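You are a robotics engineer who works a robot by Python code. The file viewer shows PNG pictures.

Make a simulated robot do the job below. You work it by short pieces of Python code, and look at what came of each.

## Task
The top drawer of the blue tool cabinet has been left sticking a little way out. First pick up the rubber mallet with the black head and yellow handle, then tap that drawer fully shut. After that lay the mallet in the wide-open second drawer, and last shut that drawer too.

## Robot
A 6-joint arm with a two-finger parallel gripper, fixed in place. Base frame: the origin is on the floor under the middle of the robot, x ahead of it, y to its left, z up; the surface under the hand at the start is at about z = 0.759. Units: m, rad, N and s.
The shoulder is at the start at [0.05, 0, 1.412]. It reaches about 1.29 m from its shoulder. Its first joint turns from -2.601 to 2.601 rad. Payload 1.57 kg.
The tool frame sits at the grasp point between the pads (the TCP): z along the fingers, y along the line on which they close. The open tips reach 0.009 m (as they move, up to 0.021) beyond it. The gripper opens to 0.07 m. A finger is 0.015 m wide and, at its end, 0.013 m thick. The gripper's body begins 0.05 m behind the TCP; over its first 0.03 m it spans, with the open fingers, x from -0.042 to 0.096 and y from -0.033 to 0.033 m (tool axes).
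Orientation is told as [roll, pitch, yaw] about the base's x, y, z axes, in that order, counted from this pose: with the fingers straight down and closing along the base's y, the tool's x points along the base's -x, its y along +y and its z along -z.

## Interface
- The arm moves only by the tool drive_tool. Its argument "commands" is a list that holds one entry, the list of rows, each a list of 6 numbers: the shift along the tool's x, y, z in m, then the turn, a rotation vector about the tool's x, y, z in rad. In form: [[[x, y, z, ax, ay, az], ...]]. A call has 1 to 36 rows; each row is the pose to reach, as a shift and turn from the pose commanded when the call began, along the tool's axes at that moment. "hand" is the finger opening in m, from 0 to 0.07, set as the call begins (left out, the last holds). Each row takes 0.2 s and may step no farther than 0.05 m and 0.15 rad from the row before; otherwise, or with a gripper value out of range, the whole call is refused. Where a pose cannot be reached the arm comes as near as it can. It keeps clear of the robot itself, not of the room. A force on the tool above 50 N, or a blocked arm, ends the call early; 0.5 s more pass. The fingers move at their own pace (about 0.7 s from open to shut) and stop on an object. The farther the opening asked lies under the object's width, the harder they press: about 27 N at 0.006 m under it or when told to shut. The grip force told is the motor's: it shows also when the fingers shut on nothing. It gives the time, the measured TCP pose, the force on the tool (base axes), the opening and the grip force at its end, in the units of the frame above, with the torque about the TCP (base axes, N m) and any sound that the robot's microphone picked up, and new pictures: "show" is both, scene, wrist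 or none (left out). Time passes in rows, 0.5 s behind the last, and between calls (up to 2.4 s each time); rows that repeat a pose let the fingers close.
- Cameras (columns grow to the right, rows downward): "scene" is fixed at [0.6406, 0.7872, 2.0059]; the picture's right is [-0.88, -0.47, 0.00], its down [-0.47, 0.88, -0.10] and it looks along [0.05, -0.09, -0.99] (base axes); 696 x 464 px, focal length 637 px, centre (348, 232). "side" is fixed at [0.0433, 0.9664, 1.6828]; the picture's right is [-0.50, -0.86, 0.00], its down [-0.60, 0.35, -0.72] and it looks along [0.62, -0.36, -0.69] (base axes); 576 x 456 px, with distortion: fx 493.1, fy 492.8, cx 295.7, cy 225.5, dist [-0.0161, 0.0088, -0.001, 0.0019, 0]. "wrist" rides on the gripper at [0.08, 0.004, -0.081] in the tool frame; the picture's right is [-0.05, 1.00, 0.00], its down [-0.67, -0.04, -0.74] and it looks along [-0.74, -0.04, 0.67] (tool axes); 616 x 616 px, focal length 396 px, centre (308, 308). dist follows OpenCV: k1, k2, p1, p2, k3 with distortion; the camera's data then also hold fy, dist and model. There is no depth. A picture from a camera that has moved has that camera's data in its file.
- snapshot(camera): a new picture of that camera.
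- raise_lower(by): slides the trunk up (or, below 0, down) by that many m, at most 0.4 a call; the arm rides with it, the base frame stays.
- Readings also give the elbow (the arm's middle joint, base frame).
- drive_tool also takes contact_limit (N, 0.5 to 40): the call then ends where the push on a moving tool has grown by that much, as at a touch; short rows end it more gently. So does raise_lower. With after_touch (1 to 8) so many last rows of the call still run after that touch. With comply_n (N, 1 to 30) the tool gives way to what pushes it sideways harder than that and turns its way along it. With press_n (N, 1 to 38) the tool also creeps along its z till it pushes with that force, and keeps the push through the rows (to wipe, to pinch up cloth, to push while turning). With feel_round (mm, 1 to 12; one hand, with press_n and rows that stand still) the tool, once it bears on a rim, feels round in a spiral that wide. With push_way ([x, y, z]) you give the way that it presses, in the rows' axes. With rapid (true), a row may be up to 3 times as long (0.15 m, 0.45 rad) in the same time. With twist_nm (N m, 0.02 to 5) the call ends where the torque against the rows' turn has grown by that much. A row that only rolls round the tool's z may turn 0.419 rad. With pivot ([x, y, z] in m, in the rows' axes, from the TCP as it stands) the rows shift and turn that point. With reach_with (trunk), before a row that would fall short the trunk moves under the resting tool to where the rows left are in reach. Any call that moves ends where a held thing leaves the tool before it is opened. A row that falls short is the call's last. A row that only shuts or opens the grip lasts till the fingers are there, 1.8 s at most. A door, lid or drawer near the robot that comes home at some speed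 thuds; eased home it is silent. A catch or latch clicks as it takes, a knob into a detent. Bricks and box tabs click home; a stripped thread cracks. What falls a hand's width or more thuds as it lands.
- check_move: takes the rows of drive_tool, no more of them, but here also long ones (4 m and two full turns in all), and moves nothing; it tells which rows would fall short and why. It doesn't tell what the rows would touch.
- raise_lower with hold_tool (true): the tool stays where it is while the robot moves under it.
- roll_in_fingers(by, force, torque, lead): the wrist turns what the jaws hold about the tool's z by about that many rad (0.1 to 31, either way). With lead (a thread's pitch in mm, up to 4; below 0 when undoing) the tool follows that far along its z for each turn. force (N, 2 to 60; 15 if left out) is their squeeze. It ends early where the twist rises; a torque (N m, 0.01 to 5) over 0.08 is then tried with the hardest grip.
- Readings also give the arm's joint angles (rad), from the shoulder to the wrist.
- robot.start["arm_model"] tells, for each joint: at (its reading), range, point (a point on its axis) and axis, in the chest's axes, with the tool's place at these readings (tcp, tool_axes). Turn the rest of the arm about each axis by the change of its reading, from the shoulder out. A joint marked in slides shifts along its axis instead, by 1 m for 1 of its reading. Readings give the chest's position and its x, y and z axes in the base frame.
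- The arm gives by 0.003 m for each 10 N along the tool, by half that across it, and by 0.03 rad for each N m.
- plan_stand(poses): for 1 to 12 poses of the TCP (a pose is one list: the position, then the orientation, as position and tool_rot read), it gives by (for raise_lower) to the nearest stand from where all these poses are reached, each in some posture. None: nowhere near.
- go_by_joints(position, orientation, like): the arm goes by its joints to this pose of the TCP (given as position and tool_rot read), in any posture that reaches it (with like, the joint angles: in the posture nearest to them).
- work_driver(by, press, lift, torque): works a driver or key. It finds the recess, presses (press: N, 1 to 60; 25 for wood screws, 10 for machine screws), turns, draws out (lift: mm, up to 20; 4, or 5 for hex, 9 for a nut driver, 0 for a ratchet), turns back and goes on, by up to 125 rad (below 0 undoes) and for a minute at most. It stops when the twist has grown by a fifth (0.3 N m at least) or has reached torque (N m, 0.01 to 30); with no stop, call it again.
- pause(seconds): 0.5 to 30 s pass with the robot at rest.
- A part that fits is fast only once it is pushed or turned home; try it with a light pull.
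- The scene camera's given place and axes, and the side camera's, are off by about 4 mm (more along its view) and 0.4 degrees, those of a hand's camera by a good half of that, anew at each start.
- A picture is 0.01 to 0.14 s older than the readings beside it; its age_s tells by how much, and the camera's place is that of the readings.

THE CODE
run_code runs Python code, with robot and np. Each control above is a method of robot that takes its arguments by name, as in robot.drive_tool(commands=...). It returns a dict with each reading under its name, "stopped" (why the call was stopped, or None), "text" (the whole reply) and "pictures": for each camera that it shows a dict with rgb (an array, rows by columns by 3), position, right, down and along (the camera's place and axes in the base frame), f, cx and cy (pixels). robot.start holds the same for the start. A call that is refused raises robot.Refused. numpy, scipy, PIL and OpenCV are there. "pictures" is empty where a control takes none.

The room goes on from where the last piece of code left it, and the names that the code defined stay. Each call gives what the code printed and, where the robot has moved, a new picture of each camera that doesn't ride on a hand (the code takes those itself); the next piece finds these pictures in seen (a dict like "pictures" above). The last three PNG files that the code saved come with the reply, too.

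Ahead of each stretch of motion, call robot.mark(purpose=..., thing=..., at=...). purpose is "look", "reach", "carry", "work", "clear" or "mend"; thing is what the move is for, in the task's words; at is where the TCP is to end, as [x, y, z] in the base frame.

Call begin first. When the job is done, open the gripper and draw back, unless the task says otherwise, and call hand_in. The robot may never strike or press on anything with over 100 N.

Request:
begin()

```text
The code runs in /workdir/runs/start0.
clock: 0.0
position: [0.4126, 0.6115, 1.2268]
tool_rot: [-0.001, 0.001, 0.001]
wrist_force: [1.0, -0.7, 0.3]
ft_torque: [0.01, -0.01, -0.02]
width: 0.0696
grasp_force: 0.1
joint angles: [-1.037, 0.0, 0.113, 0.117, 0.0, -1.571, 1.037]
elbow: [0.3603, 0.5253, 1.4112]
trunk travel left (down, up): [-0.907, 0.063]
chest position: [-0.0001, 0.0006, 1.4111]
chest axes: [[1.0, 0.0, 0.0001], [0.0, 1.0, -0.0001], [-0.0001, 0.0001, 1.0]]
at 0 s; pictures: scene, side
```

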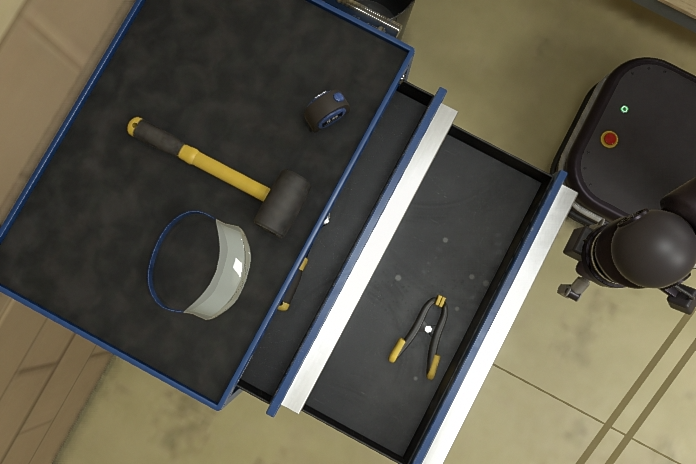

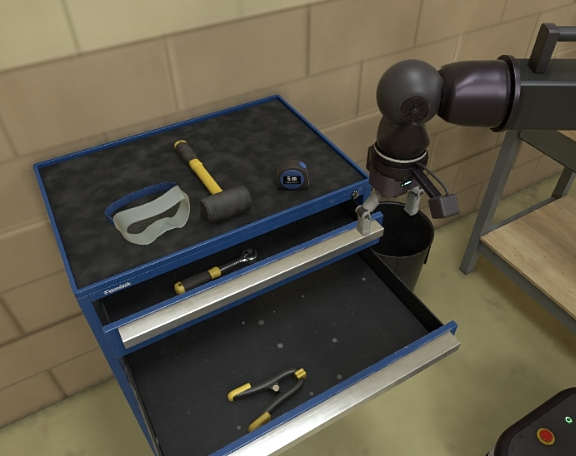

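```python
import pprint, os
s=robot.start
for k,v in s.items():
    if k!='pictures': print(k, v)
for k,p in s['pictures'].items():
    print(k,{a:(b if a!='rgb' else b.shape) for a,b in p.items()})
from PIL import Image
w=robot.snapshot(camera='wrist')
print({a:b for a,b in w.items() if a!='pictures'})
for k,p in w['pictures'].items():
    print(k,{a:(b if a!='rgb' else b.shape) for a,b in p.items()})
def sv(name,rgb,box=None,sc=1):
    im=Image.fromarray(np.asarray(rgb).astype(np.uint8))
    if box: im=im.crop(box)
    im=im.resize((int(im.width*sc),int(im.height*sc)),Image.BICUBIC)
    im.save(name)
sv('w.png',w['pictures']['wrist']['rgb'],sc=1.5)
sv('sc.png',s['pictures']['scene']['rgb'],sc=2)
sv('sd.png',s['pictures']['side']['rgb'],sc=2)
print(os.getcwd(),os.listdir('.'))
```

```text
stopped None
text clock: 0.0
position: [0.4126, 0.6115, 1.2268]
tool_rot: [-0.001, 0.001, 0.001]
wrist_force: [1.0, -0.7, 0.3]
ft_torque: [0.01, -0.01, -0.02]
width: 0.0696
grasp_force: 0.1
joint angles: [-1.037, 0.0, 0.113, 0.117, 0.0, -1.571, 1.037]
elbow: [0.3603, 0.5253, 1.4112]
trunk travel left (down, up): [-0.907, 0.063]
chest position: [-0.0001, 0.0006, 1.4111]
chest axes: [[1.0, 0.0, 0.0001], [0.0, 1.0, -0.0001], [-0.0001, 0.0001, 1.0]]
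clock 0.0
position [0.4126, 0.6115, 1.2268]
tool_rot [-0.001, 0.001, 0.001]
wrist_force [1.0, -0.7, 0.3]
ft_torque [0.01, -0.01, -0.02]
width 0.0696
grasp_force 0.1
joint angles [-1.037, 0.0, 0.113, 0.117, 0.0, -1.571, 1.037]
elbow [0.3603, 0.5253, 1.4112]
trunk travel left (down, up) [-0.907, 0.063]
chest position [-0.0001, 0.0006, 1.4111]
chest axes [[1.0, 0.0, 0.0001], [0.0, 1.0, -0.0001], [-0.0001, 0.0001, 1.0]]
arm_model {'at': [-1.03673, 0.00017, 0.11257, 0.11781, 0.0, -1.5708, 1.03673], 'range': [[-2.56563, 2.56563], [0.0, 0.0], [0.0, 0.31416], [0.0, 0.31416], [-2.86234, 2.86234], [-2.00713, 2.00713], [-3.00197, 3.00197]], 'point': [[0.0502, -0.0001, -0.1099], [0.0502, -0.0001, 0.0001], [0.2908, 0.4067, 0.0002], [0.3609, 0.5253, 0.0002], [0.3609, 0.5253, 0.0002], [0.4118, 0.6113, 0.0002], [0.4118, 0.6113, -0.0648]], 'axis': [[-0.0001, 0.0001, -1.0], [0.0, 0.0, 0.0], [0.509, 0.8608, 0.0], [0.509, 0.8608, 0.0], [0.509, 0.8608, 0.0], [0.8608, -0.509, -0.0001], [-0.0001, 0.0, -1.0]], 'slides': [False, False, True, True, False, False, False], 'tcp': [0.4117, 0.6113, -0.1859], 'tool_axes': [[-1.0, 0.0, 0.0001], [0.0, 1.0, 0.0], [-0.0001, 0.0, -1.0]]}
scene {'position': array([0.6406, 0.7872, 2.0059]), 'right': array([-0.8831, -0.4691,  0.    ]), 'down': array([-0.4666,  0.8783, -0.1041]), 'along': array([ 0.0488, -0.0919, -0.9946]), 'f': 637.4, 'cx': 348.0, 'cy': 232.0, 'age_s': 0.113, 'rgb': (464, 696, 3)}
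wrist {'position': array([0.3331, 0.6164, 1.3062]), 'right': array([5.430e-02, 9.985e-01, 2.000e-04]), 'down': array([ 0.6668, -0.0364,  0.7443]), 'along': array([ 0.7433, -0.0403, -0.6678]), 'f': 395.8, 'cx': 308.0, 'cy': 308.0, 'age_s': 0.119, 'rgb': (616, 616, 3)}
side {'position': array([0.0433, 0.9664, 1.6828]), 'right': array([-0.5037, -0.8639,  0.    ]), 'down': array([-0.5976,  0.3484, -0.7222]), 'along': array([ 0.6239, -0.3638, -0.6917]), 'f': 493.1, 'cx': 295.7, 'cy': 225.5, 'fy': 492.8, 'dist': array([-0.0161,  0.0088, -0.001 ,  0.0019,  0.    ]), 'model': 'radial', 'age_s': 0.101, 'rgb': (456, 576, 3)}
{'stopped': None, 'text': 'taken', 'taken': ''}
wrist {'position': array([0.3331, 0.6164, 1.3062]), 'right': array([5.430e-02, 9.985e-01, 2.000e-04]), 'down': array([ 0.6668, -0.0364,  0.7443]), 'along': array([ 0.7433, -0.0403, -0.6678]), 'f': 395.8, 'cx': 308.0, 'cy': 308.0, 'age_s': 0.119, 'rgb': (616, 616, 3)}
/workdir/runs/start0 ['now.json', '.link', 'sd.png', '.new', '.mark', 'sc.png', 'w.png', '.shown', 'printed.txt', 'pics']
at 0 s; pictures: w.png, sc.png, sd.png
```

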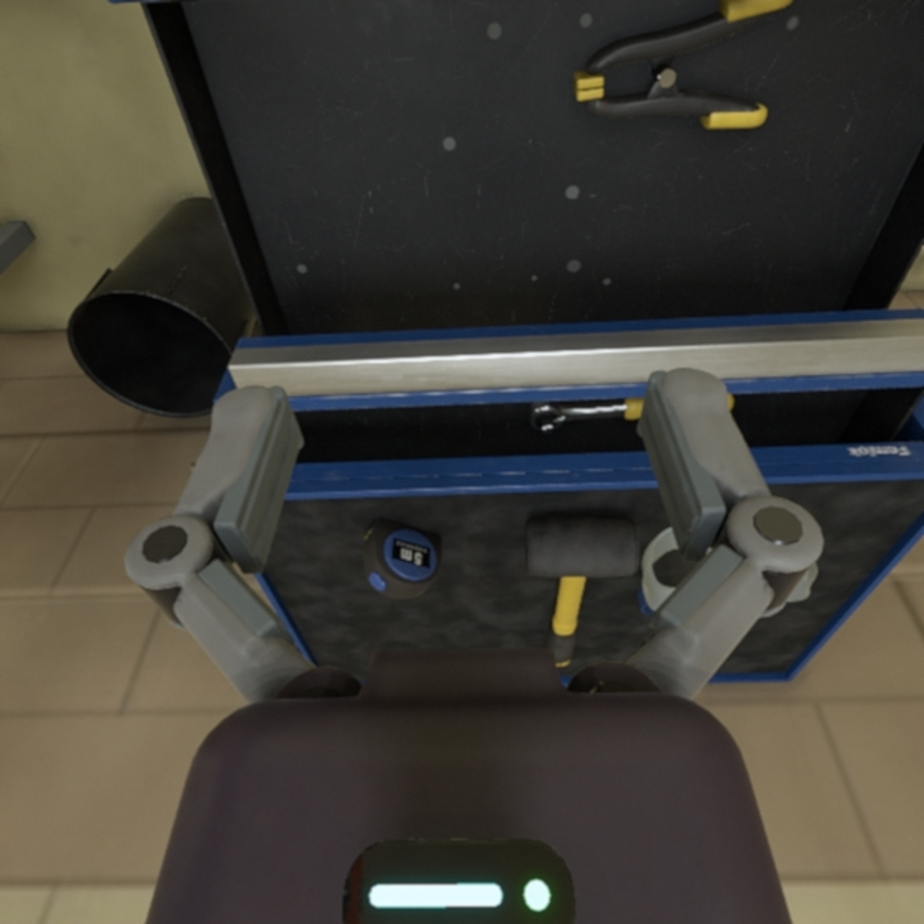

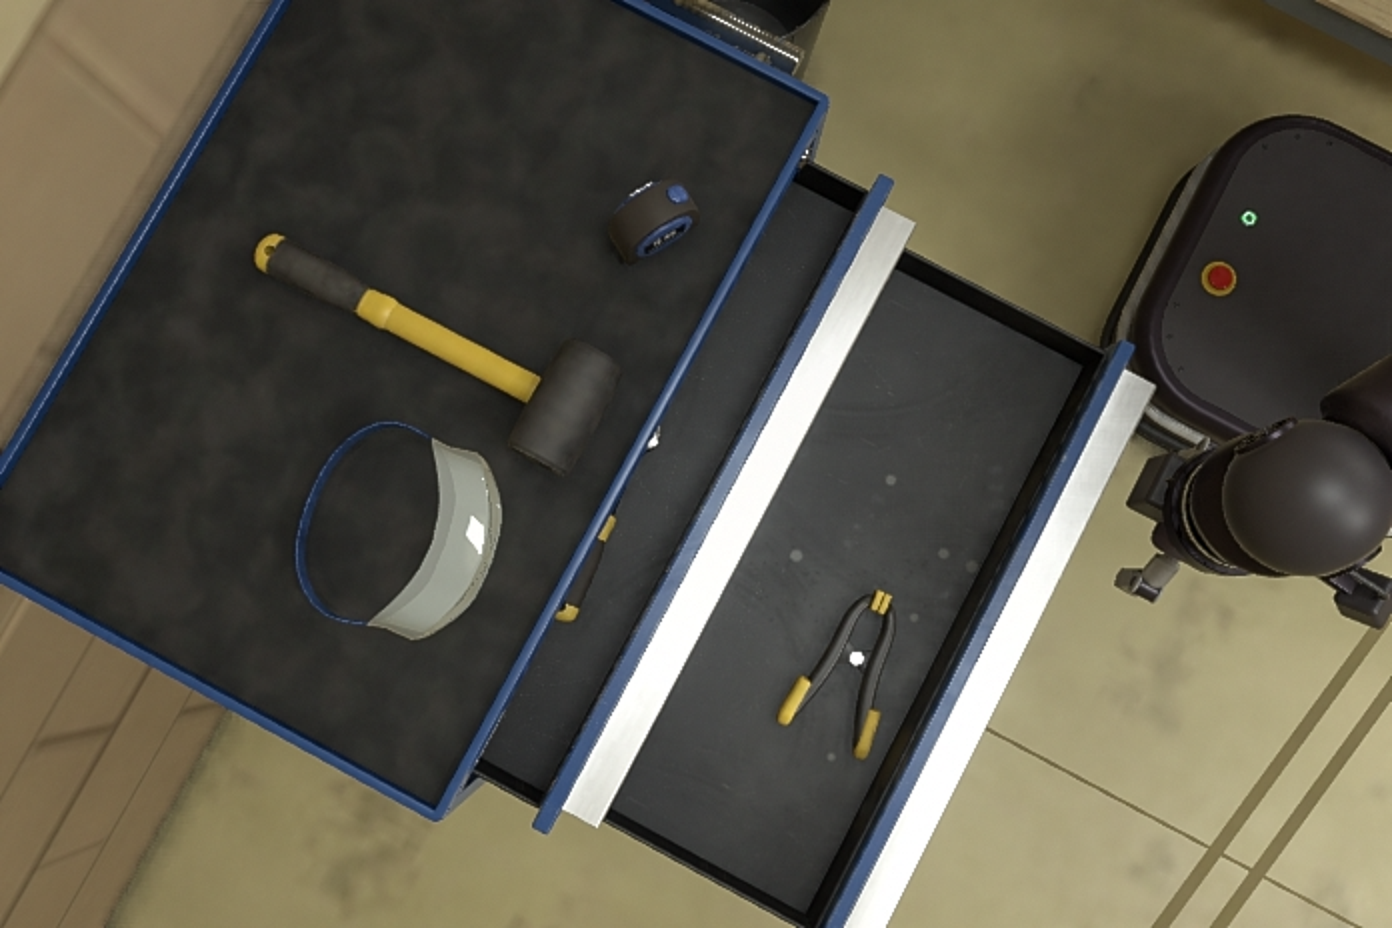

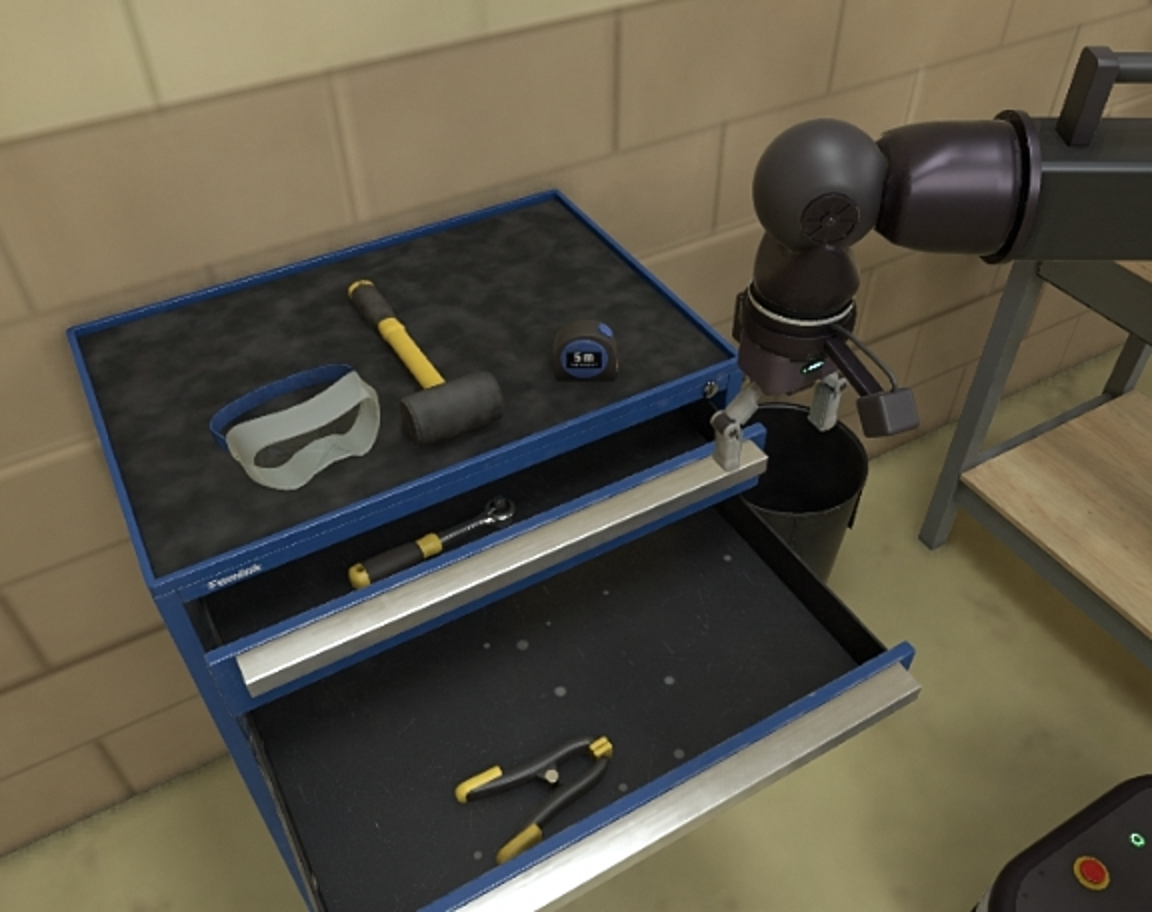

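```python
import cv2
from scipy.spatial.transform import Rotation as Rot
from PIL import ImageDraw
P0=dict(s['pictures'])
def ray(c,u,v):
    if 'dist' in c:
        K=np.array([[c['f'],0,c['cx']],[0,c.get('fy',c['f']),c['cy']],[0,0,1.]])
        x,y=cv2.undistortPoints(np.array([[[u,v]]],float),K,np.array(c['dist']))[0,0]
    else:
        x=(u-c['cx'])/c['f'];y=(v-c['cy'])/c['f']
    d=np.array(c['along'])+x*np.array(c['right'])+y*np.array(c['down'])
    return np.array(c['position']),d/np.linalg.norm(d)
def proj(c,p):
    d=np.array(p,float)-c['position']
    q=np.array([d@c['right'],d@c['down'],d@c['along']])
    if 'dist' in c:
        K=np.array([[c['f'],0,c['cx']],[0,c.get('fy',c['f']),c['cy']],[0,0,1.]])
        return cv2.projectPoints(q[None],np.zeros(3),np.zeros(3),K,np.array(c['dist']))[0][0,0]
    return np.array([c['cx']+c['f']*q[0]/q[2],c['cy']+c['f']*q[1]/q[2]])
def tri(*obs):
    A=np.zeros((3,3));b=np.zeros(3)
    for c,u,v in obs:
        o,d=ray(c,u,v);M=np.eye(3)-np.outer(d,d);A+=M;b+=M@o
    p=np.linalg.solve(A,b)
    return p.round(4),[np.round(proj(c,p)-[u,v],1).tolist() for c,u,v in obs]
def onz(c,u,v,z):
    o,d=ray(c,u,v);return (o+d*(z-o[2])/d[2]).round(4)
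def zoom(name,c,box,sc=5,gam=1.0,step=10,pts=None):
    a=np.asarray(c['rgb']).astype(float)/255
    im=Image.fromarray((a**gam*255).astype(np.uint8)).crop(box)
    im=im.resize((im.width*sc,im.height*sc),Image.BICUBIC)
    d=ImageDraw.Draw(im)
    for u in range((box[0]//step+1)*step,box[2],step):
        x=(u-box[0]+.5)*sc; d.line([x,0,x,7],fill='red')
        if u%(2*step)==0: d.text((x+2,7),str(u),fill='red')
    for v in range((box[1]//step+1)*step,box[3],step):
        y=(v-box[1]+.5)*sc; d.line([0,y,7,y],fill='red')
        if v%(2*step)==0: d.text((8,y-4),str(v),fill='red')
    if pts is not None:
        for p in pts:
            u,v=proj(c,p);x=(u-box[0]+.5)*sc;y=(v-box[1]+.5)*sc
            d.ellipse([x-2,y-2,x+2,y+2],fill='lime')
    im.save(name)
SC,SD,WR=P0['scene'],P0['side'],P0['wrist']
def h(c,u,v,k=2): return (c,(u+.5)/k-.5,(v+.5)/k-.5)
print('top FR corner',tri(h(SC,827,100),h(SD,742,358)))
print('top FL corner',tri(h(SC,440,817),h(SD,153,589)))
print('drawer1 R top',tri(h(SC,886,177),h(SD,762,427)))
print('drawer1 L top',tri(h(SC,541,829),h(SD,208,659)))
print('handle1 R front top',tri(h(SC,914,224),h(SD,767,456),h(WR,230,365,1.5)))
print('handle1 L front top',tri(h(SC,598,827),h(SD,248,683)))
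print('drawer2 R top',tri(h(SC,1126,343),h(SD,909,645)))
print('handle2 R front top',tri(h(SC,1156,386),h(SD,920,687)))
print('mallet end',tri(h(SC,268,252),h(SD,359,287),h(WR,562,662,1.5)))
print('mallet collar',tri(h(SC,378,309),h(SD,393,329),h(WR,564,627,1.5)))
print('mallet head',tri(h(SC,565,407),h(SD,452,408),h(WR,583,546,1.5)))
print('spot',tri(h(SC,796,555),h(SD,522,645),h(WR,573,266,1.5)))
print('spot',tri(h(SC,891,480),h(SD,669,680),h(WR,449,144,1.5)))
print('clamp pivot',tri(h(SC,856,659),h(SD,552,777),h(WR,667,77,1.5)))
zoom('a.png',SC,(110,100,330,250),6,0.7)
zoom('b.png',SD,(150,120,330,240),7,0.7)
zoom('c.png',WR,(320,320,480,460),7,0.7)
```

```text
top FR corner (array([0.7382, 0.3626, 0.9661]), [[1.5, -1.2], [-1.4, 0.4]])
top FL corner (array([0.7394, 1.0345, 0.9627]), [[1.2, -1.4], [-1.6, 0.1]])
drawer1 R top (array([0.6645, 0.3837, 0.9251]), [[1.5, -1.1], [-1.4, 0.4]])
drawer1 L top (array([0.6644, 1.0121, 0.9287]), [[1.1, -1.3], [-1.6, 0.2]])
handle1 R front top (array([0.6236, 0.4116, 0.9288]), [[1.5, -0.8], [-2.6, -0.2], [-2.1, -1.4]])
handle1 L front top (array([0.6234, 0.9885, 0.9258]), [[1.4, -1.7], [-2.0, 0.3]])
drawer2 R top (array([0.3953, 0.3863, 0.8331]), [[1.8, -1.1], [-1.8, 0.4]])
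handle2 R front top (array([0.3527, 0.4098, 0.8308]), [[1.4, -0.8], [-1.5, 0.3]])
mallet end (array([1.0806, 0.7024, 0.9847]), [[1.5, 0.4], [-1.6, -1.1], [-1.3, -1.0]])
mallet collar (array([0.9774, 0.6992, 0.9858]), [[2.1, -0.9], [-2.0, -1.4], [-0.3, -1.8]])
mallet head (array([0.8028, 0.7012, 0.9929]), [[1.7, 0.2], [-2.2, -0.8], [-2.0, -1.0]])
spot (array([0.5907, 0.712 , 0.8431]), [[-6.2, -2.3], [7.8, -4.3], [13.3, -9.7]])
spot (array([0.5255, 0.5937, 0.7618]), [[0.9, -1.0], [-2.2, -0.9], [-0.7, -3.1]])
clamp pivot (array([0.4791, 0.7641, 0.7835]), [[1.1, -1.2], [-2.7, -1.0], [-0.4, -3.5]])
at 0 s; pictures: a.png, b.png, c.png
```

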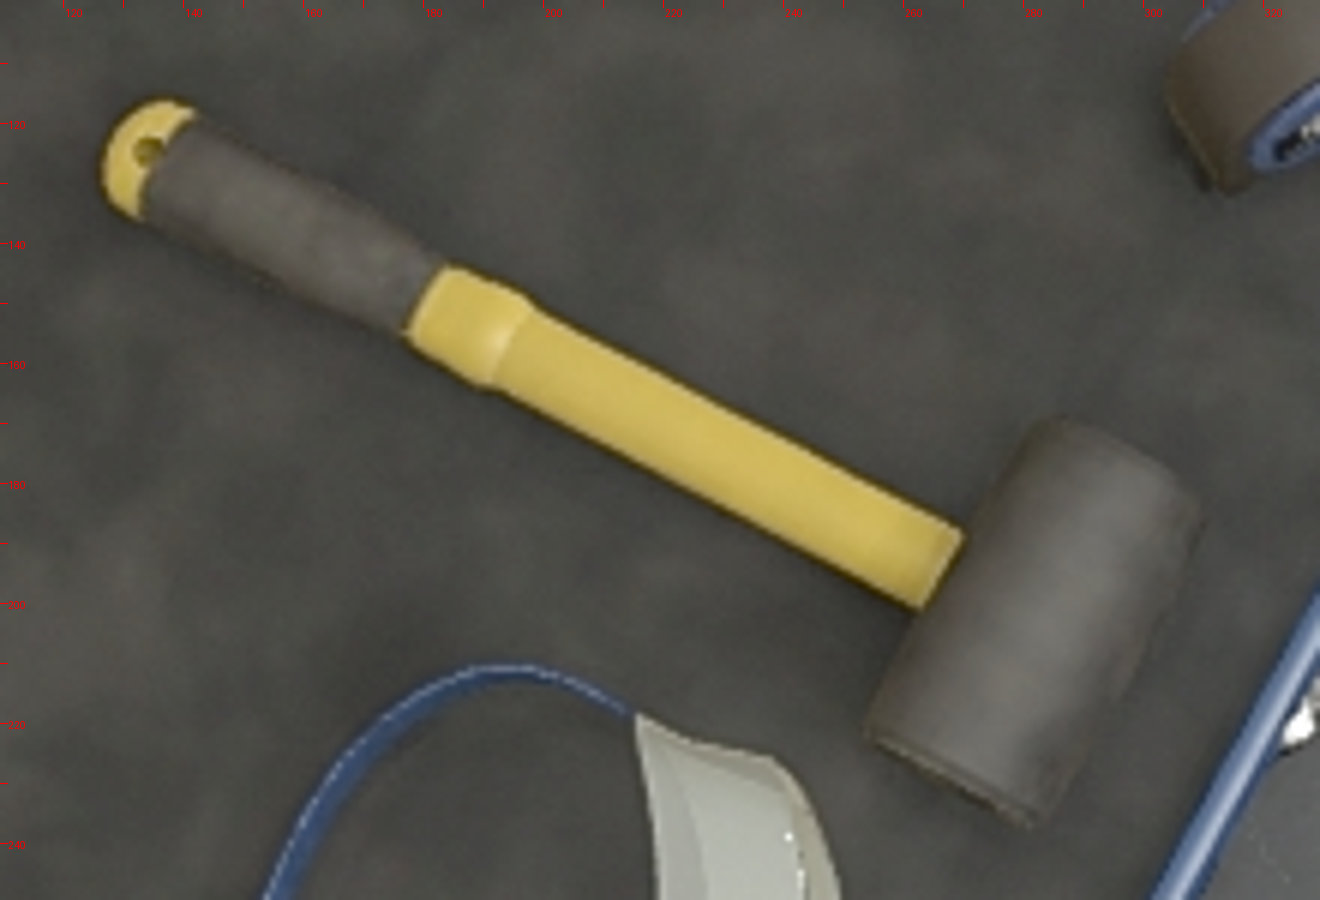

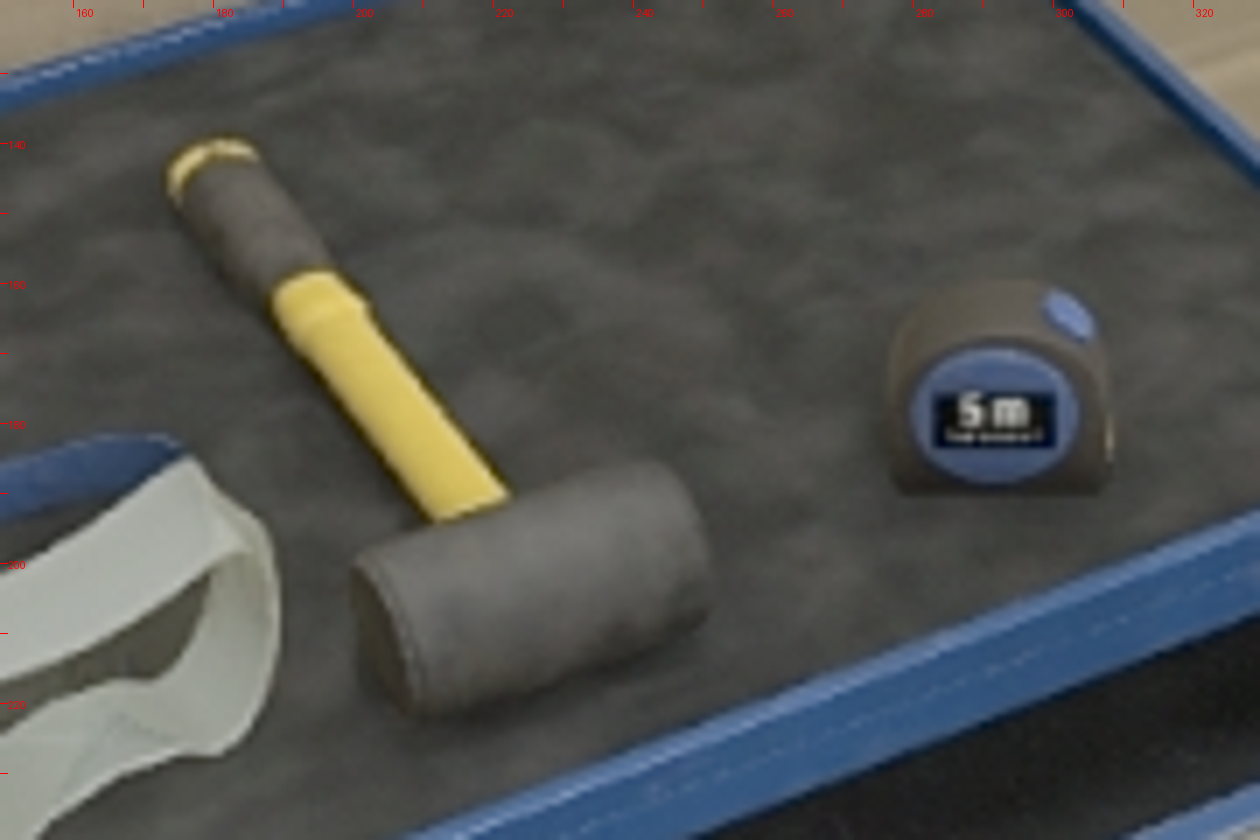

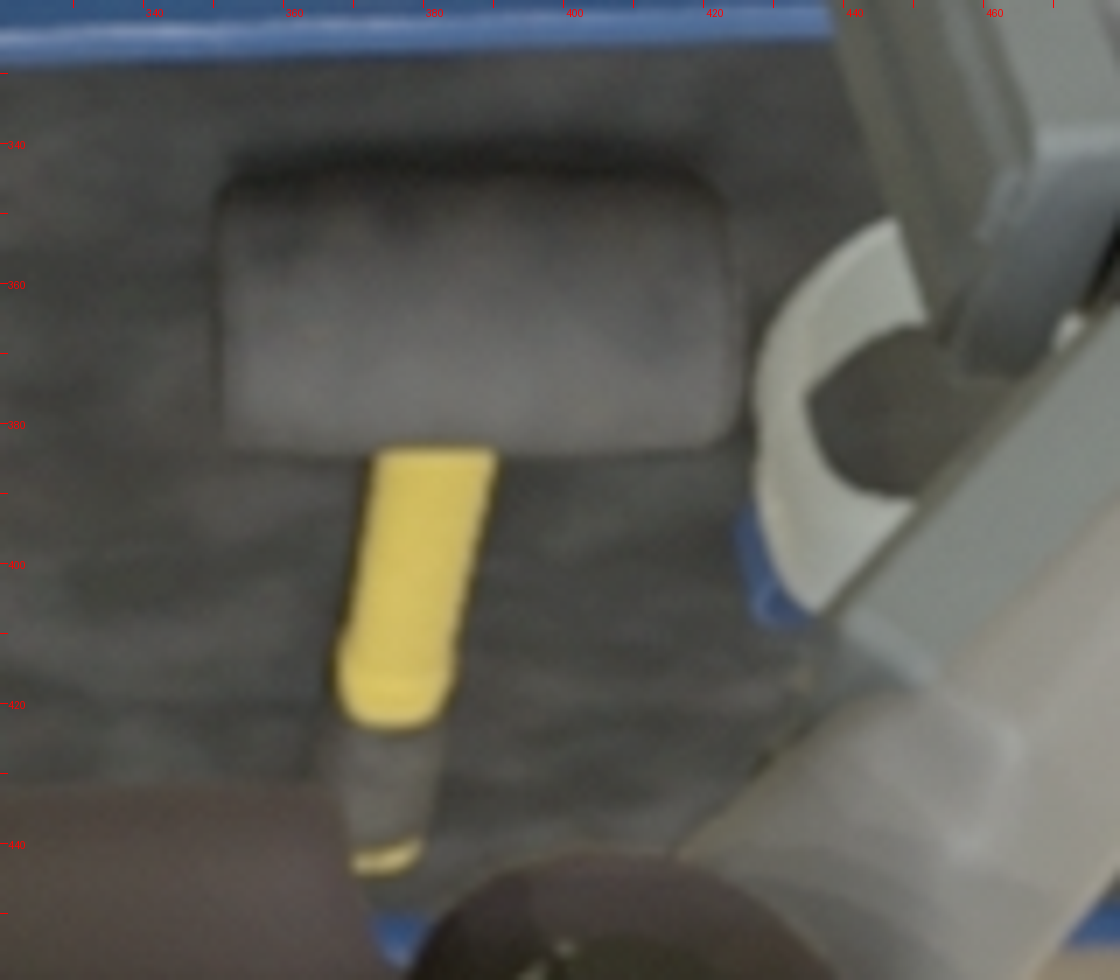

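```python
R0=np.diag([-1.,1,-1])
def Rof(rpy): return Rot.from_euler('xyz',rpy).as_matrix()@R0
def rel(p0,Ra,p,Rb):
    return [float(x) for x in np.r_[Ra.T@(np.array(p)-p0),Rot.from_matrix(Ra.T@Rb).as_rotvec()]]
p0=np.array(s['position']);Ra=Rof(s['tool_rot'])
for tgt in ([0.4126,0.6115,1.20],[0.4126,0.6115,1.15],[0.4126,0.6115,1.0],[0.853,0.70,1.2268],[0.853,0.70,1.10],[0.853,0.70,0.99]):
    r=robot.check_move(commands=[[rel(p0,Ra,tgt,Rof([0,0,0]))]])
    print(tgt,r['text'],'\n')
print(robot.plan_stand(poses=[[0.853,0.70,0.99,0,0,0],[0.853,0.70,1.05,0,0,0]])['text'])
print(robot.plan_stand(poses=[[0.853,0.70,0.99,0,0,0]])['text'])
print(robot.plan_stand(poses=[[0.853,0.70,0.99,0,0,0],[0.6,0.70,0.79,0,0,1.57]])['text'])
zoom('a.png',SD,(60,270,200,400),8,0.7)
zoom('b.png',SD,(320,160,480,370),5,0.7)
zoom('c.png',SC,(370,30,590,230),5,0.7)
```

```text
[0.4126, 0.6115, 1.2] would fall short: row 1 (row 1: the arm can't take that pose from this posture; short by 0.027 m and 0.0 rad; no clear posture reaches the last pose from here; with reach_with the robot looks for a place from which the rows are in reach) 

[0.4126, 0.6115, 1.15] would fall short: row 1 (row 1: the arm can't take that pose from this posture; short by 0.077 m and 0.0 rad; no clear posture reaches the last pose from here; with reach_with the robot looks for a place from which the rows are in reach) 

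[0.4126, 0.6115, 1.0] would fall short: row 1 (row 1: the arm can't take that pose from this posture; short by 0.227 m and 0.0 rad; no clear posture reaches the last pose from here; with reach_with the robot looks for a place from which the rows are in reach) 

[0.853, 0.7, 1.2268] every row is in reach 

[0.853, 0.7, 1.1] would fall short: row 1 (row 1: the arm can't take that pose from this posture; short by 0.463 m and 0.0 rad; no clear posture reaches the last pose from here; with reach_with the robot looks for a place from which the rows are in reach) 

[0.853, 0.7, 0.99] would fall short: row 1 (row 1: the arm can't take that pose from this posture; short by 0.505 m and 0.0 rad; no clear posture reaches the last pose from here; with reach_with the robot looks for a place from which the rows are in reach) 

by: None
by: None
by: None
at 0 s; pictures: scene, side, a.png, b.png, c.png
```

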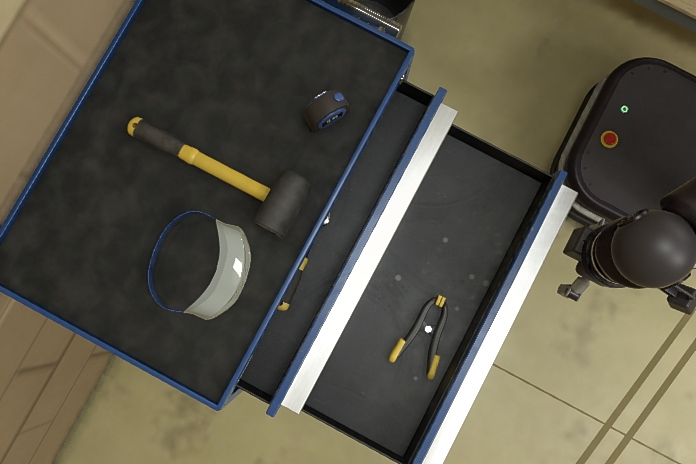

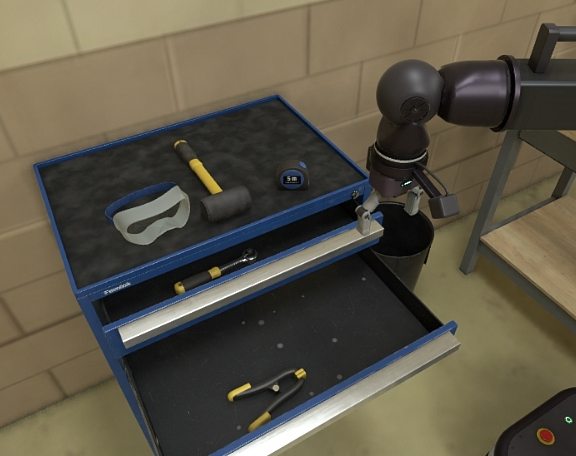

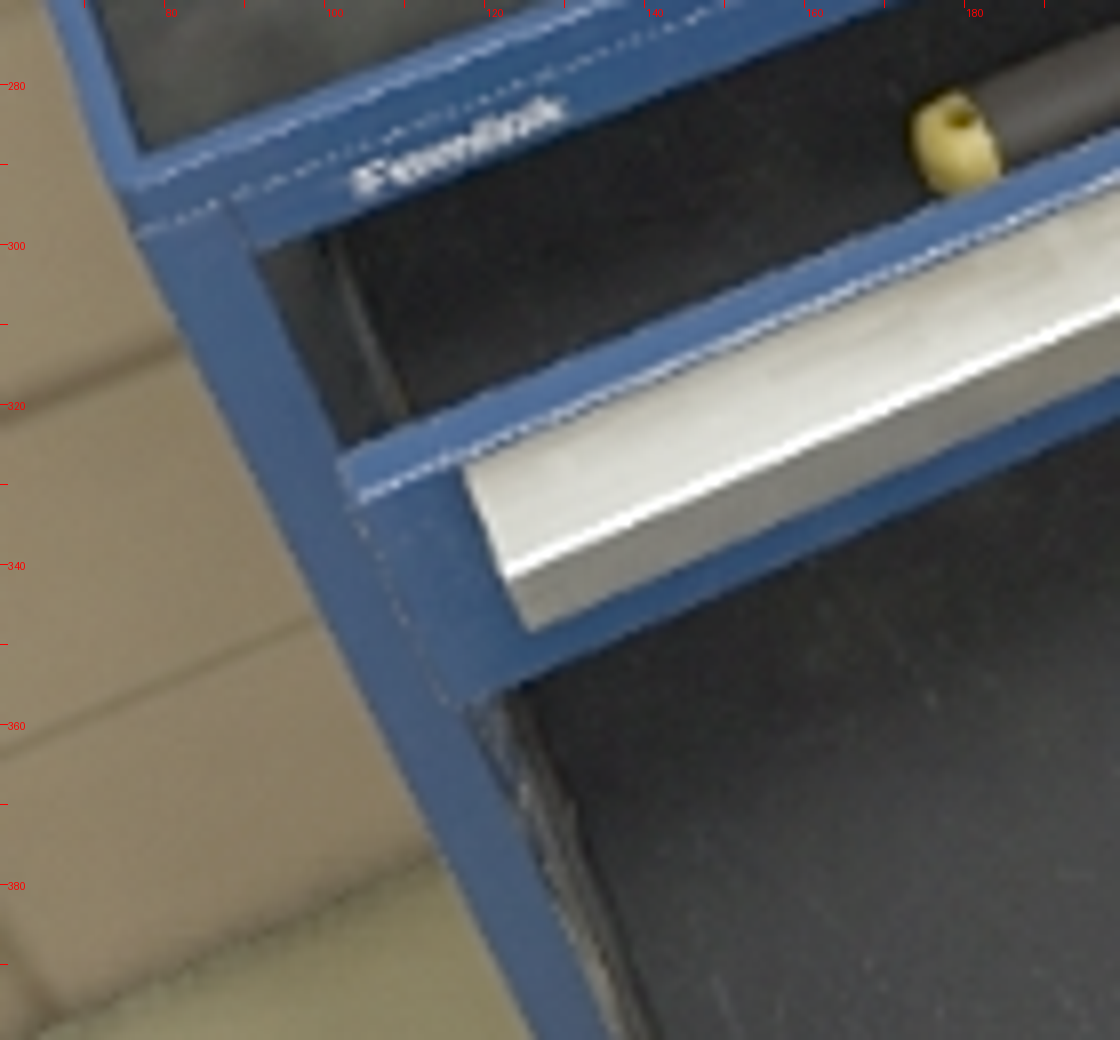

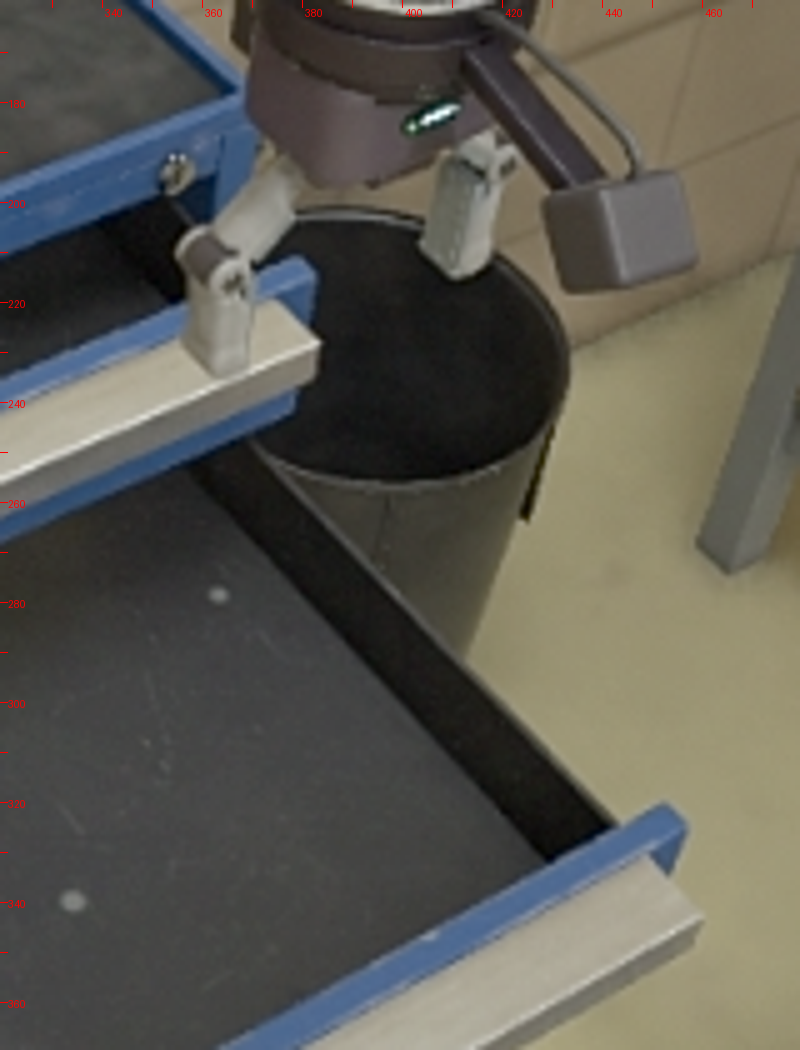

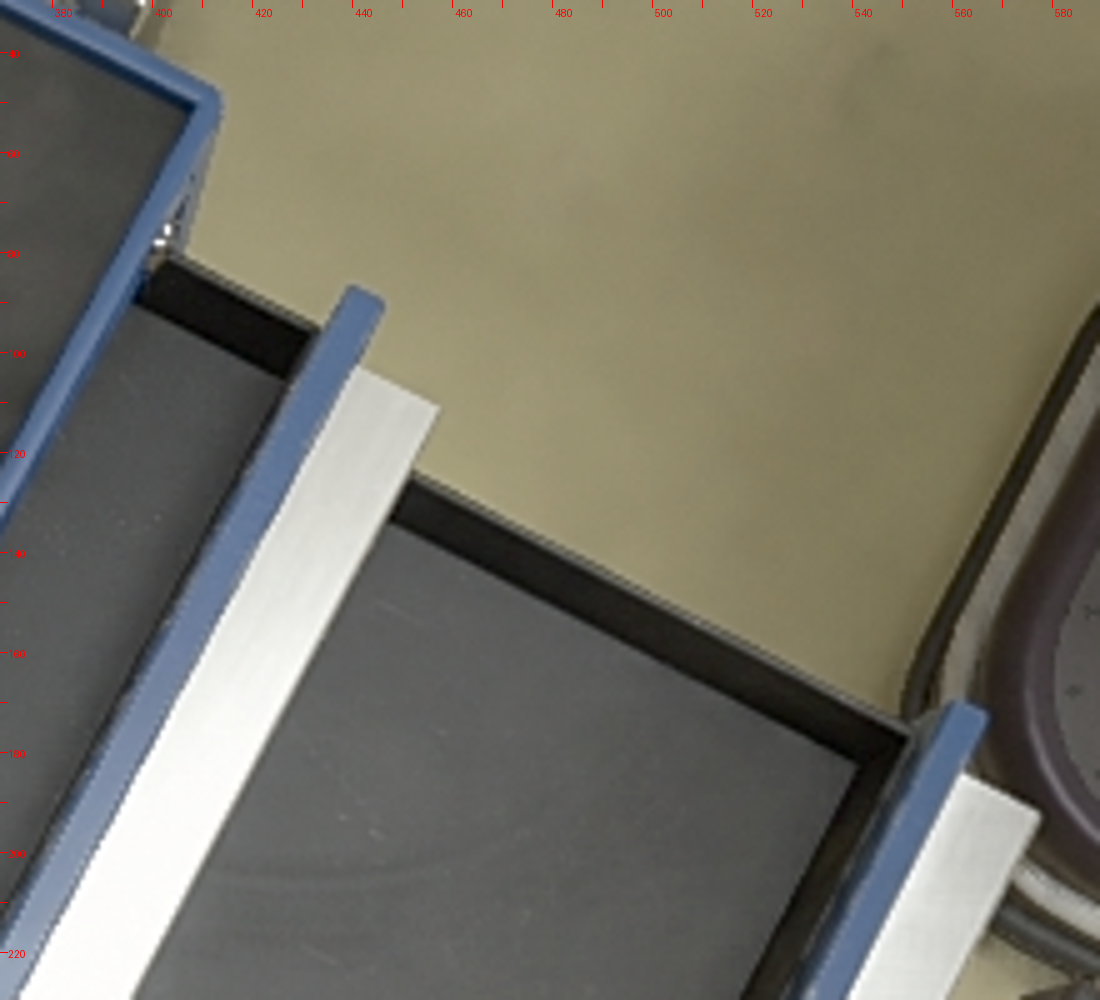

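```python
zoom('a.png',WR,(120,0,560,280),3,0.7,step=10)
zoom('b.png',SC,(200,220,480,440),5,0.7)
zoom('c.png',SD,(210,260,390,440),6,0.7)
```

```text
at 0 s; pictures: a.png, b.png, c.png
```

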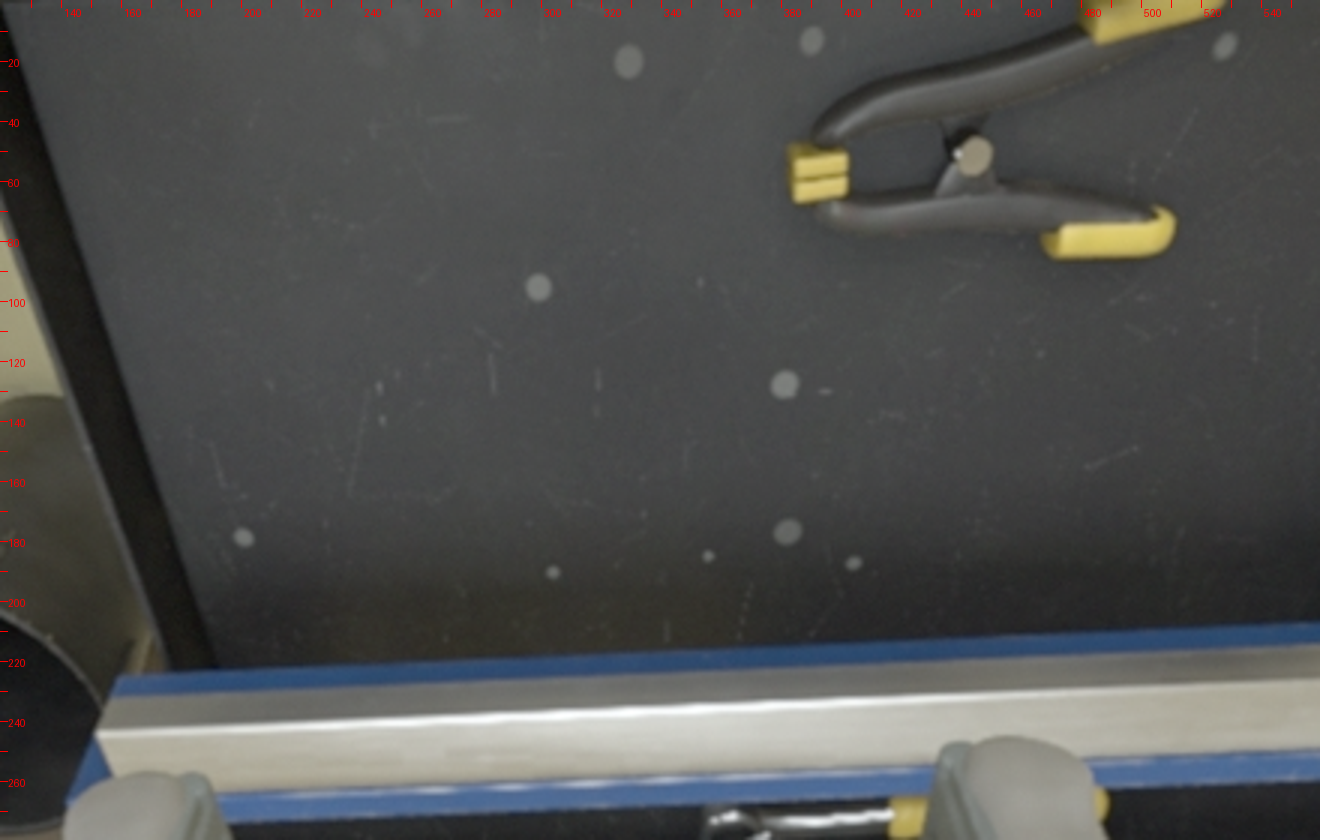

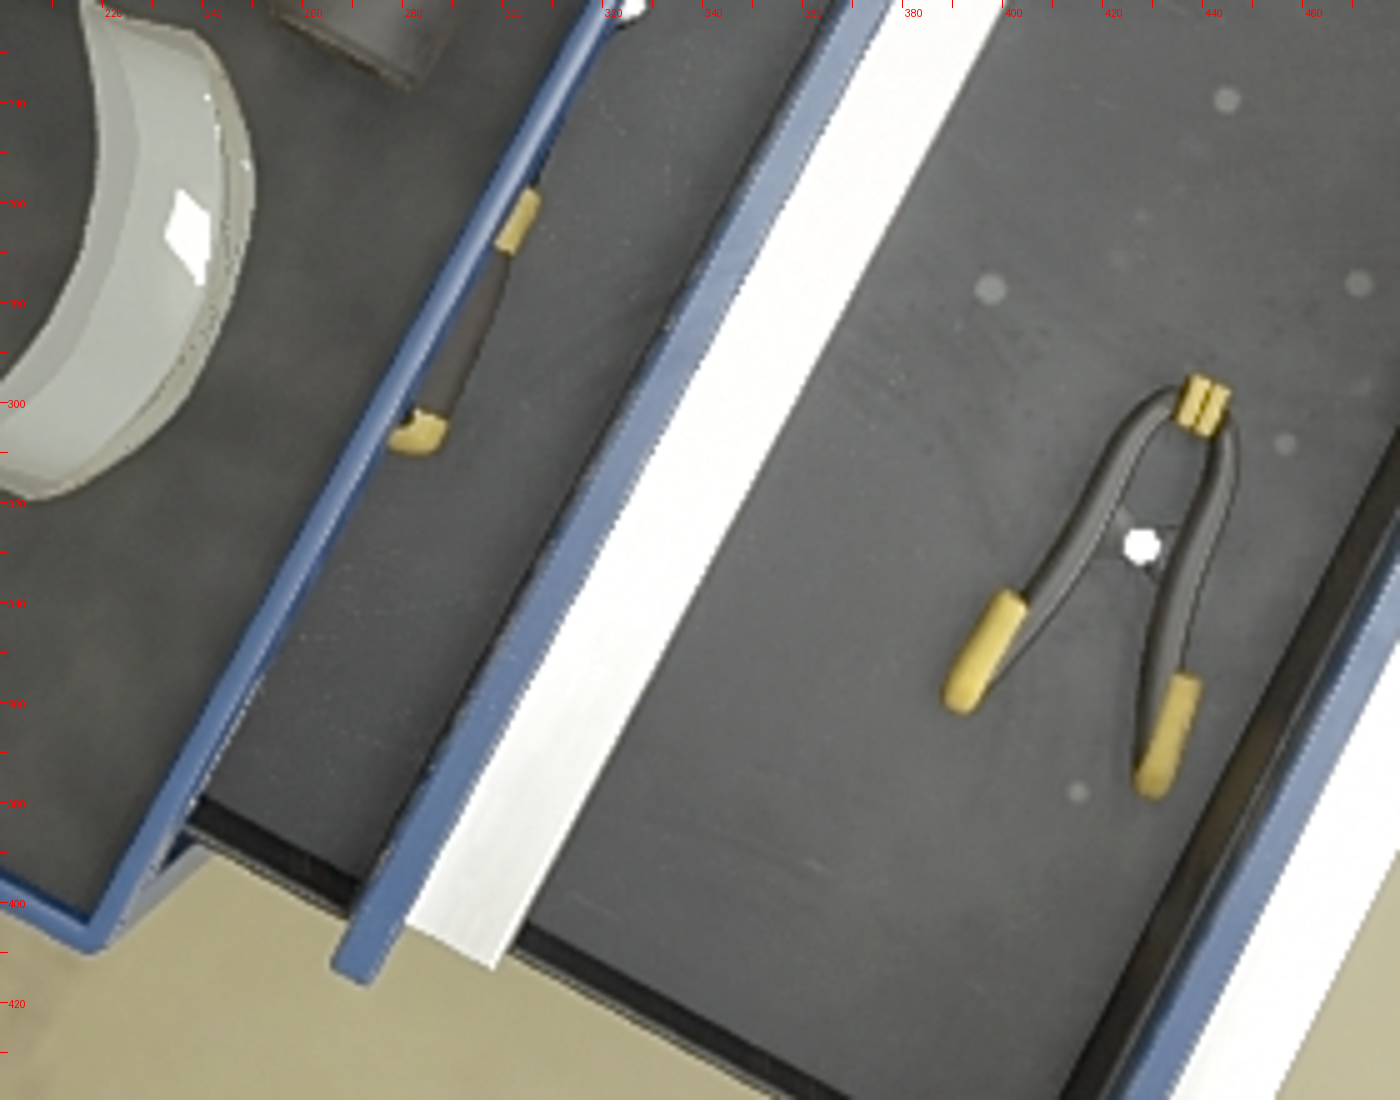

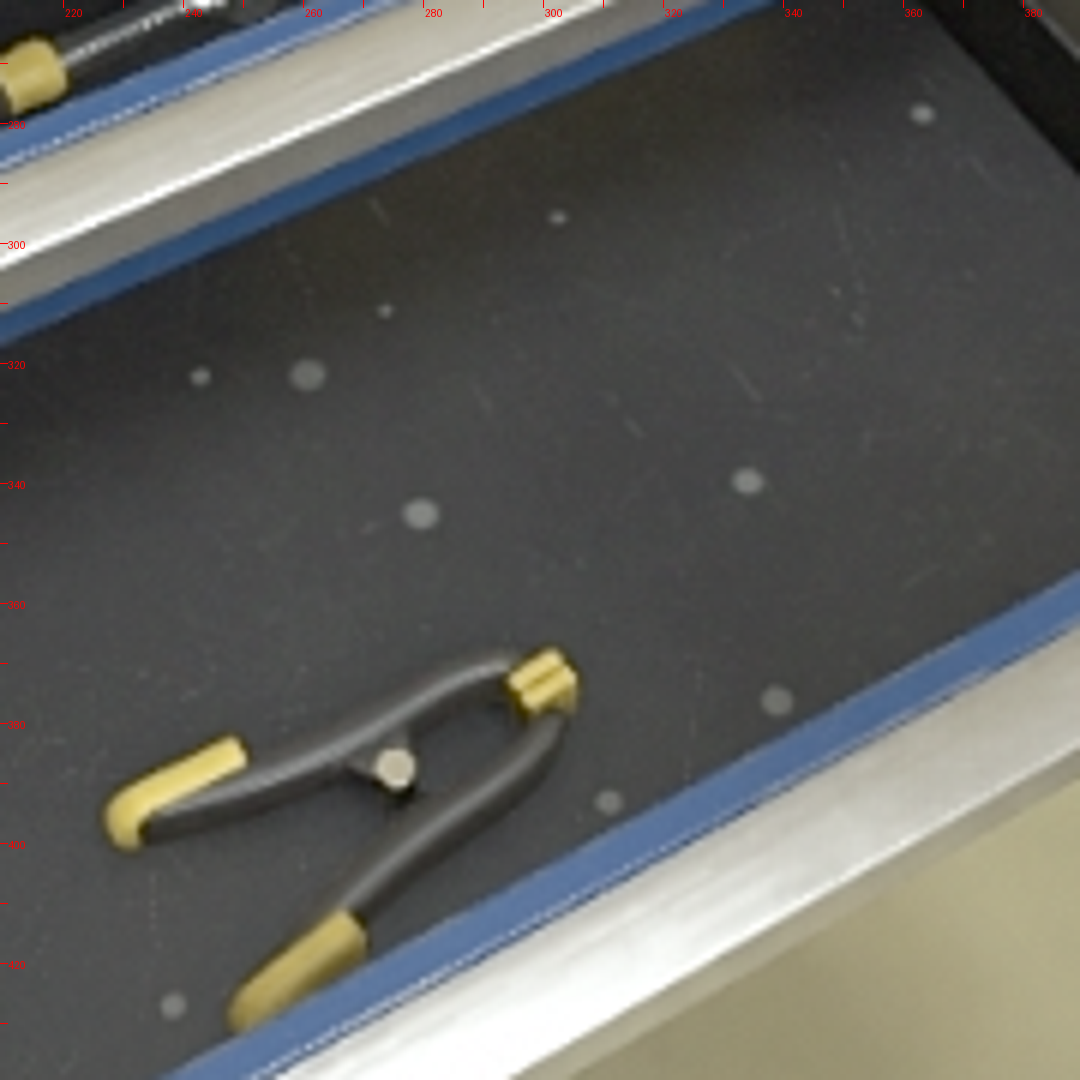

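```python
from scipy.optimize import least_squares
def Z(x,y,b0,b1,k): return (b0+x/k-.5,b1+y/k-.5)
w_=lambda x,y:('W0',)+Z(x,y,120,0,3)
c_=lambda x,y:('SC',)+Z(x,y,200,220,5)
d_=lambda x,y:('SD',)+Z(x,y,210,260,6)
OBS={
's1':[w_(785,385),c_(991,289),d_(421,514)],
's2':[w_(538.5,287.5),c_(1227,100),d_(748,481.5)],
's3':[w_(629,62),c_(1359,283),d_(777,701)],
's4':[w_(812,41),c_(1285,444),d_(609,802)],
's5':[w_(1225,46),c_(1078.5,792),d_(173,1006)],
's6':[w_(244,538),d_(923,114)],
's7':[w_(553,572.5),d_(558,217)],
's8':[w_(788,532),d_(308,375)],
's9':[w_(854,563.5),d_(201,377)],
'piv':[w_(975,156),c_(1141.5,546),d_(396,767)],
'h1R':[w_(97,733),('SC',457.5,111.1),('SD',383.7,228.1)],
'h1Rb':[('SC',441.5,102.5),('SD',374.5,219.5)],
'h1L':[c_(494,969),('SD',122.9,342.0)],
'h1Lb':[c_(406,921),('SD',117.6,327.75)],
'h2R':[('SC',577.7,192.3),('SD',460.3,342.9)],
'h2Rb':[('SC',561.7,183.9),('SD',448.1,330.5)],
'd1Lb':[c_(329,966),('SD',101.6,326.75)],
'matFL':[c_(90,918),('SD',)+Z(141,150,60,270,8)],
}
CAM={'SC':SC,'SD':SD,'W0':WR}
TOOLR={'W0':Rof(s['tool_rot'])}
def adj(c,dp,dr):
    c=dict(c);R=Rot.from_rotvec(dr).as_matrix()
    c['position']=np.array(c['position'])+dp
    for k in('right','down','along'): c[k]=R@np.array(c[k])
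    return c
def cams(x):
    out={}
    for k,c in CAM.items():
        if k=='SC': out[k]=adj(c,x[0:3],x[3:6])
        elif k=='SD': out[k]=adj(c,x[6:9],x[9:12])
        else: out[k]=adj(c,TOOLR[k]@x[12:15],TOOLR[k]@x[15:18])
    return out
def BA():
    names=list(OBS)
    X0=np.concatenate([np.zeros(18)]+[tri(*[(CAM[k],u,v) for k,u,v in OBS[n]])[0] for n in names])
    sig=np.array([.003]*3+[.005]*3+[.003]*3+[.005]*3+[.0015]*3+[.003]*3)
    def res(x):
        C=cams(x);r=list(x[:18]/sig)
        for i,n in enumerate(names):
            p=x[18+3*i:21+3*i]
            for k,u,v in OBS[n]: r+=list((proj(C[k],p)-[u,v])/0.4)
            if n[0]=='s' and n[1:].isdigit(): r.append((p[2]-0.759)/0.002)
        return np.array(r)
    o=least_squares(res,X0,x_scale=0.003,loss='soft_l1')
    print('cam',o.x[:18].round(4),'rms',np.sqrt(np.mean(o.fun[18:]**2)))
    for i,n in enumerate(names): print(n,o.x[18+3*i:21+3*i].round(4))
    return o.x[:18],cams(o.x)
XC,C=BA()
sc,sd,wr=C['SC'],C['SD'],C['W0']
a_=lambda x,y:(sc,)+Z(x,y,110,100,6)
b_=lambda x,y:(sd,)+Z(x,y,150,120,7)
e_=lambda x,y:(wr,)+Z(x,y,320,320,7)
print('head',tri(a_(1037,622),b_(532,590),e_(478,315)))
print('neck top',tri(a_(943,571),b_(472,507),e_(436,450)))
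print('collar',tri(a_(470,326),b_(322,312),e_(395,683)))
print('end',tri(a_(148,158),b_(213,172),e_(386,858)))
for nm,pt in dict(n1=(963,535),n2=(922,608),m1=(535,303),m2=(496,388),h1=(1050,412),h2=(1205,505),h3=(1035,828),h4=(865,735),e=(108,140)).items():
    print(nm,onz(*a_(*pt),0.985))
```

```text
cam [-0.      0.0002  0.0008 -0.0011 -0.0013  0.0023  0.0032  0.0013 -0.0003
  0.0019 -0.0021  0.0019  0.0006 -0.0004  0.0003  0.      0.0009  0.0004] rms 0.27946932111066924
s1 [0.5763 0.7034 0.7591]
s2 [0.5286 0.5938 0.7587]
s3 [0.4502 0.6338 0.7589]
s4 [0.4474 0.7029 0.7589]
s5 [0.4573 0.8586 0.7594]
s6 [0.6386 0.4366 0.759 ]
s7 [0.6671 0.5914 0.7589]
s8 [0.6504 0.7109 0.7591]
s9 [0.6698 0.7462 0.7593]
piv [0.4816 0.7644 0.7847]
h1R [0.6268 0.4101 0.9269]
h1Rb [0.6586 0.41   0.9269]
h1L [0.6257 0.9909 0.9276]
h1Lb [0.6587 0.9906 0.9298]
h2R [0.3572 0.41   0.832 ]
h2Rb [0.391  0.4106 0.8331]
d1Lb [0.6742 1.0152 0.9314]
matFL [0.7469 1.0294 0.9734]
head (array([0.8067, 0.702 , 0.9916]), [[0.0, 0.6], [-0.2, -0.3], [-0.7, -0.2]])
neck top (array([0.8368, 0.7012, 1.0031]), [[-1.4, -1.2], [2.4, -0.5], [3.9, -1.1]])
collar (array([0.9844, 0.7008, 0.9822]), [[0.4, -0.4], [-0.2, -0.4], [0.4, -0.5]])
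end (array([1.0836, 0.7034, 0.9838]), [[0.5, 0.8], [-0.5, -1.2], [-0.7, -1.1]])
n1 [0.8373 0.6892 0.985 ]
n2 [0.8375 0.7119 0.985 ]
m1 [0.9711 0.6881 0.985 ]
m2 [0.9688 0.7136 0.985 ]
h1 [0.8328 0.6485 0.985 ]
h2 [0.7835 0.6511 0.985 ]
h3 [0.7818 0.7499 0.985 ]
h4 [0.8343 0.7494 0.985 ]
e [1.0966 0.7035 0.985 ]
at 0 s; pictures: none, as the robot has not moved
```

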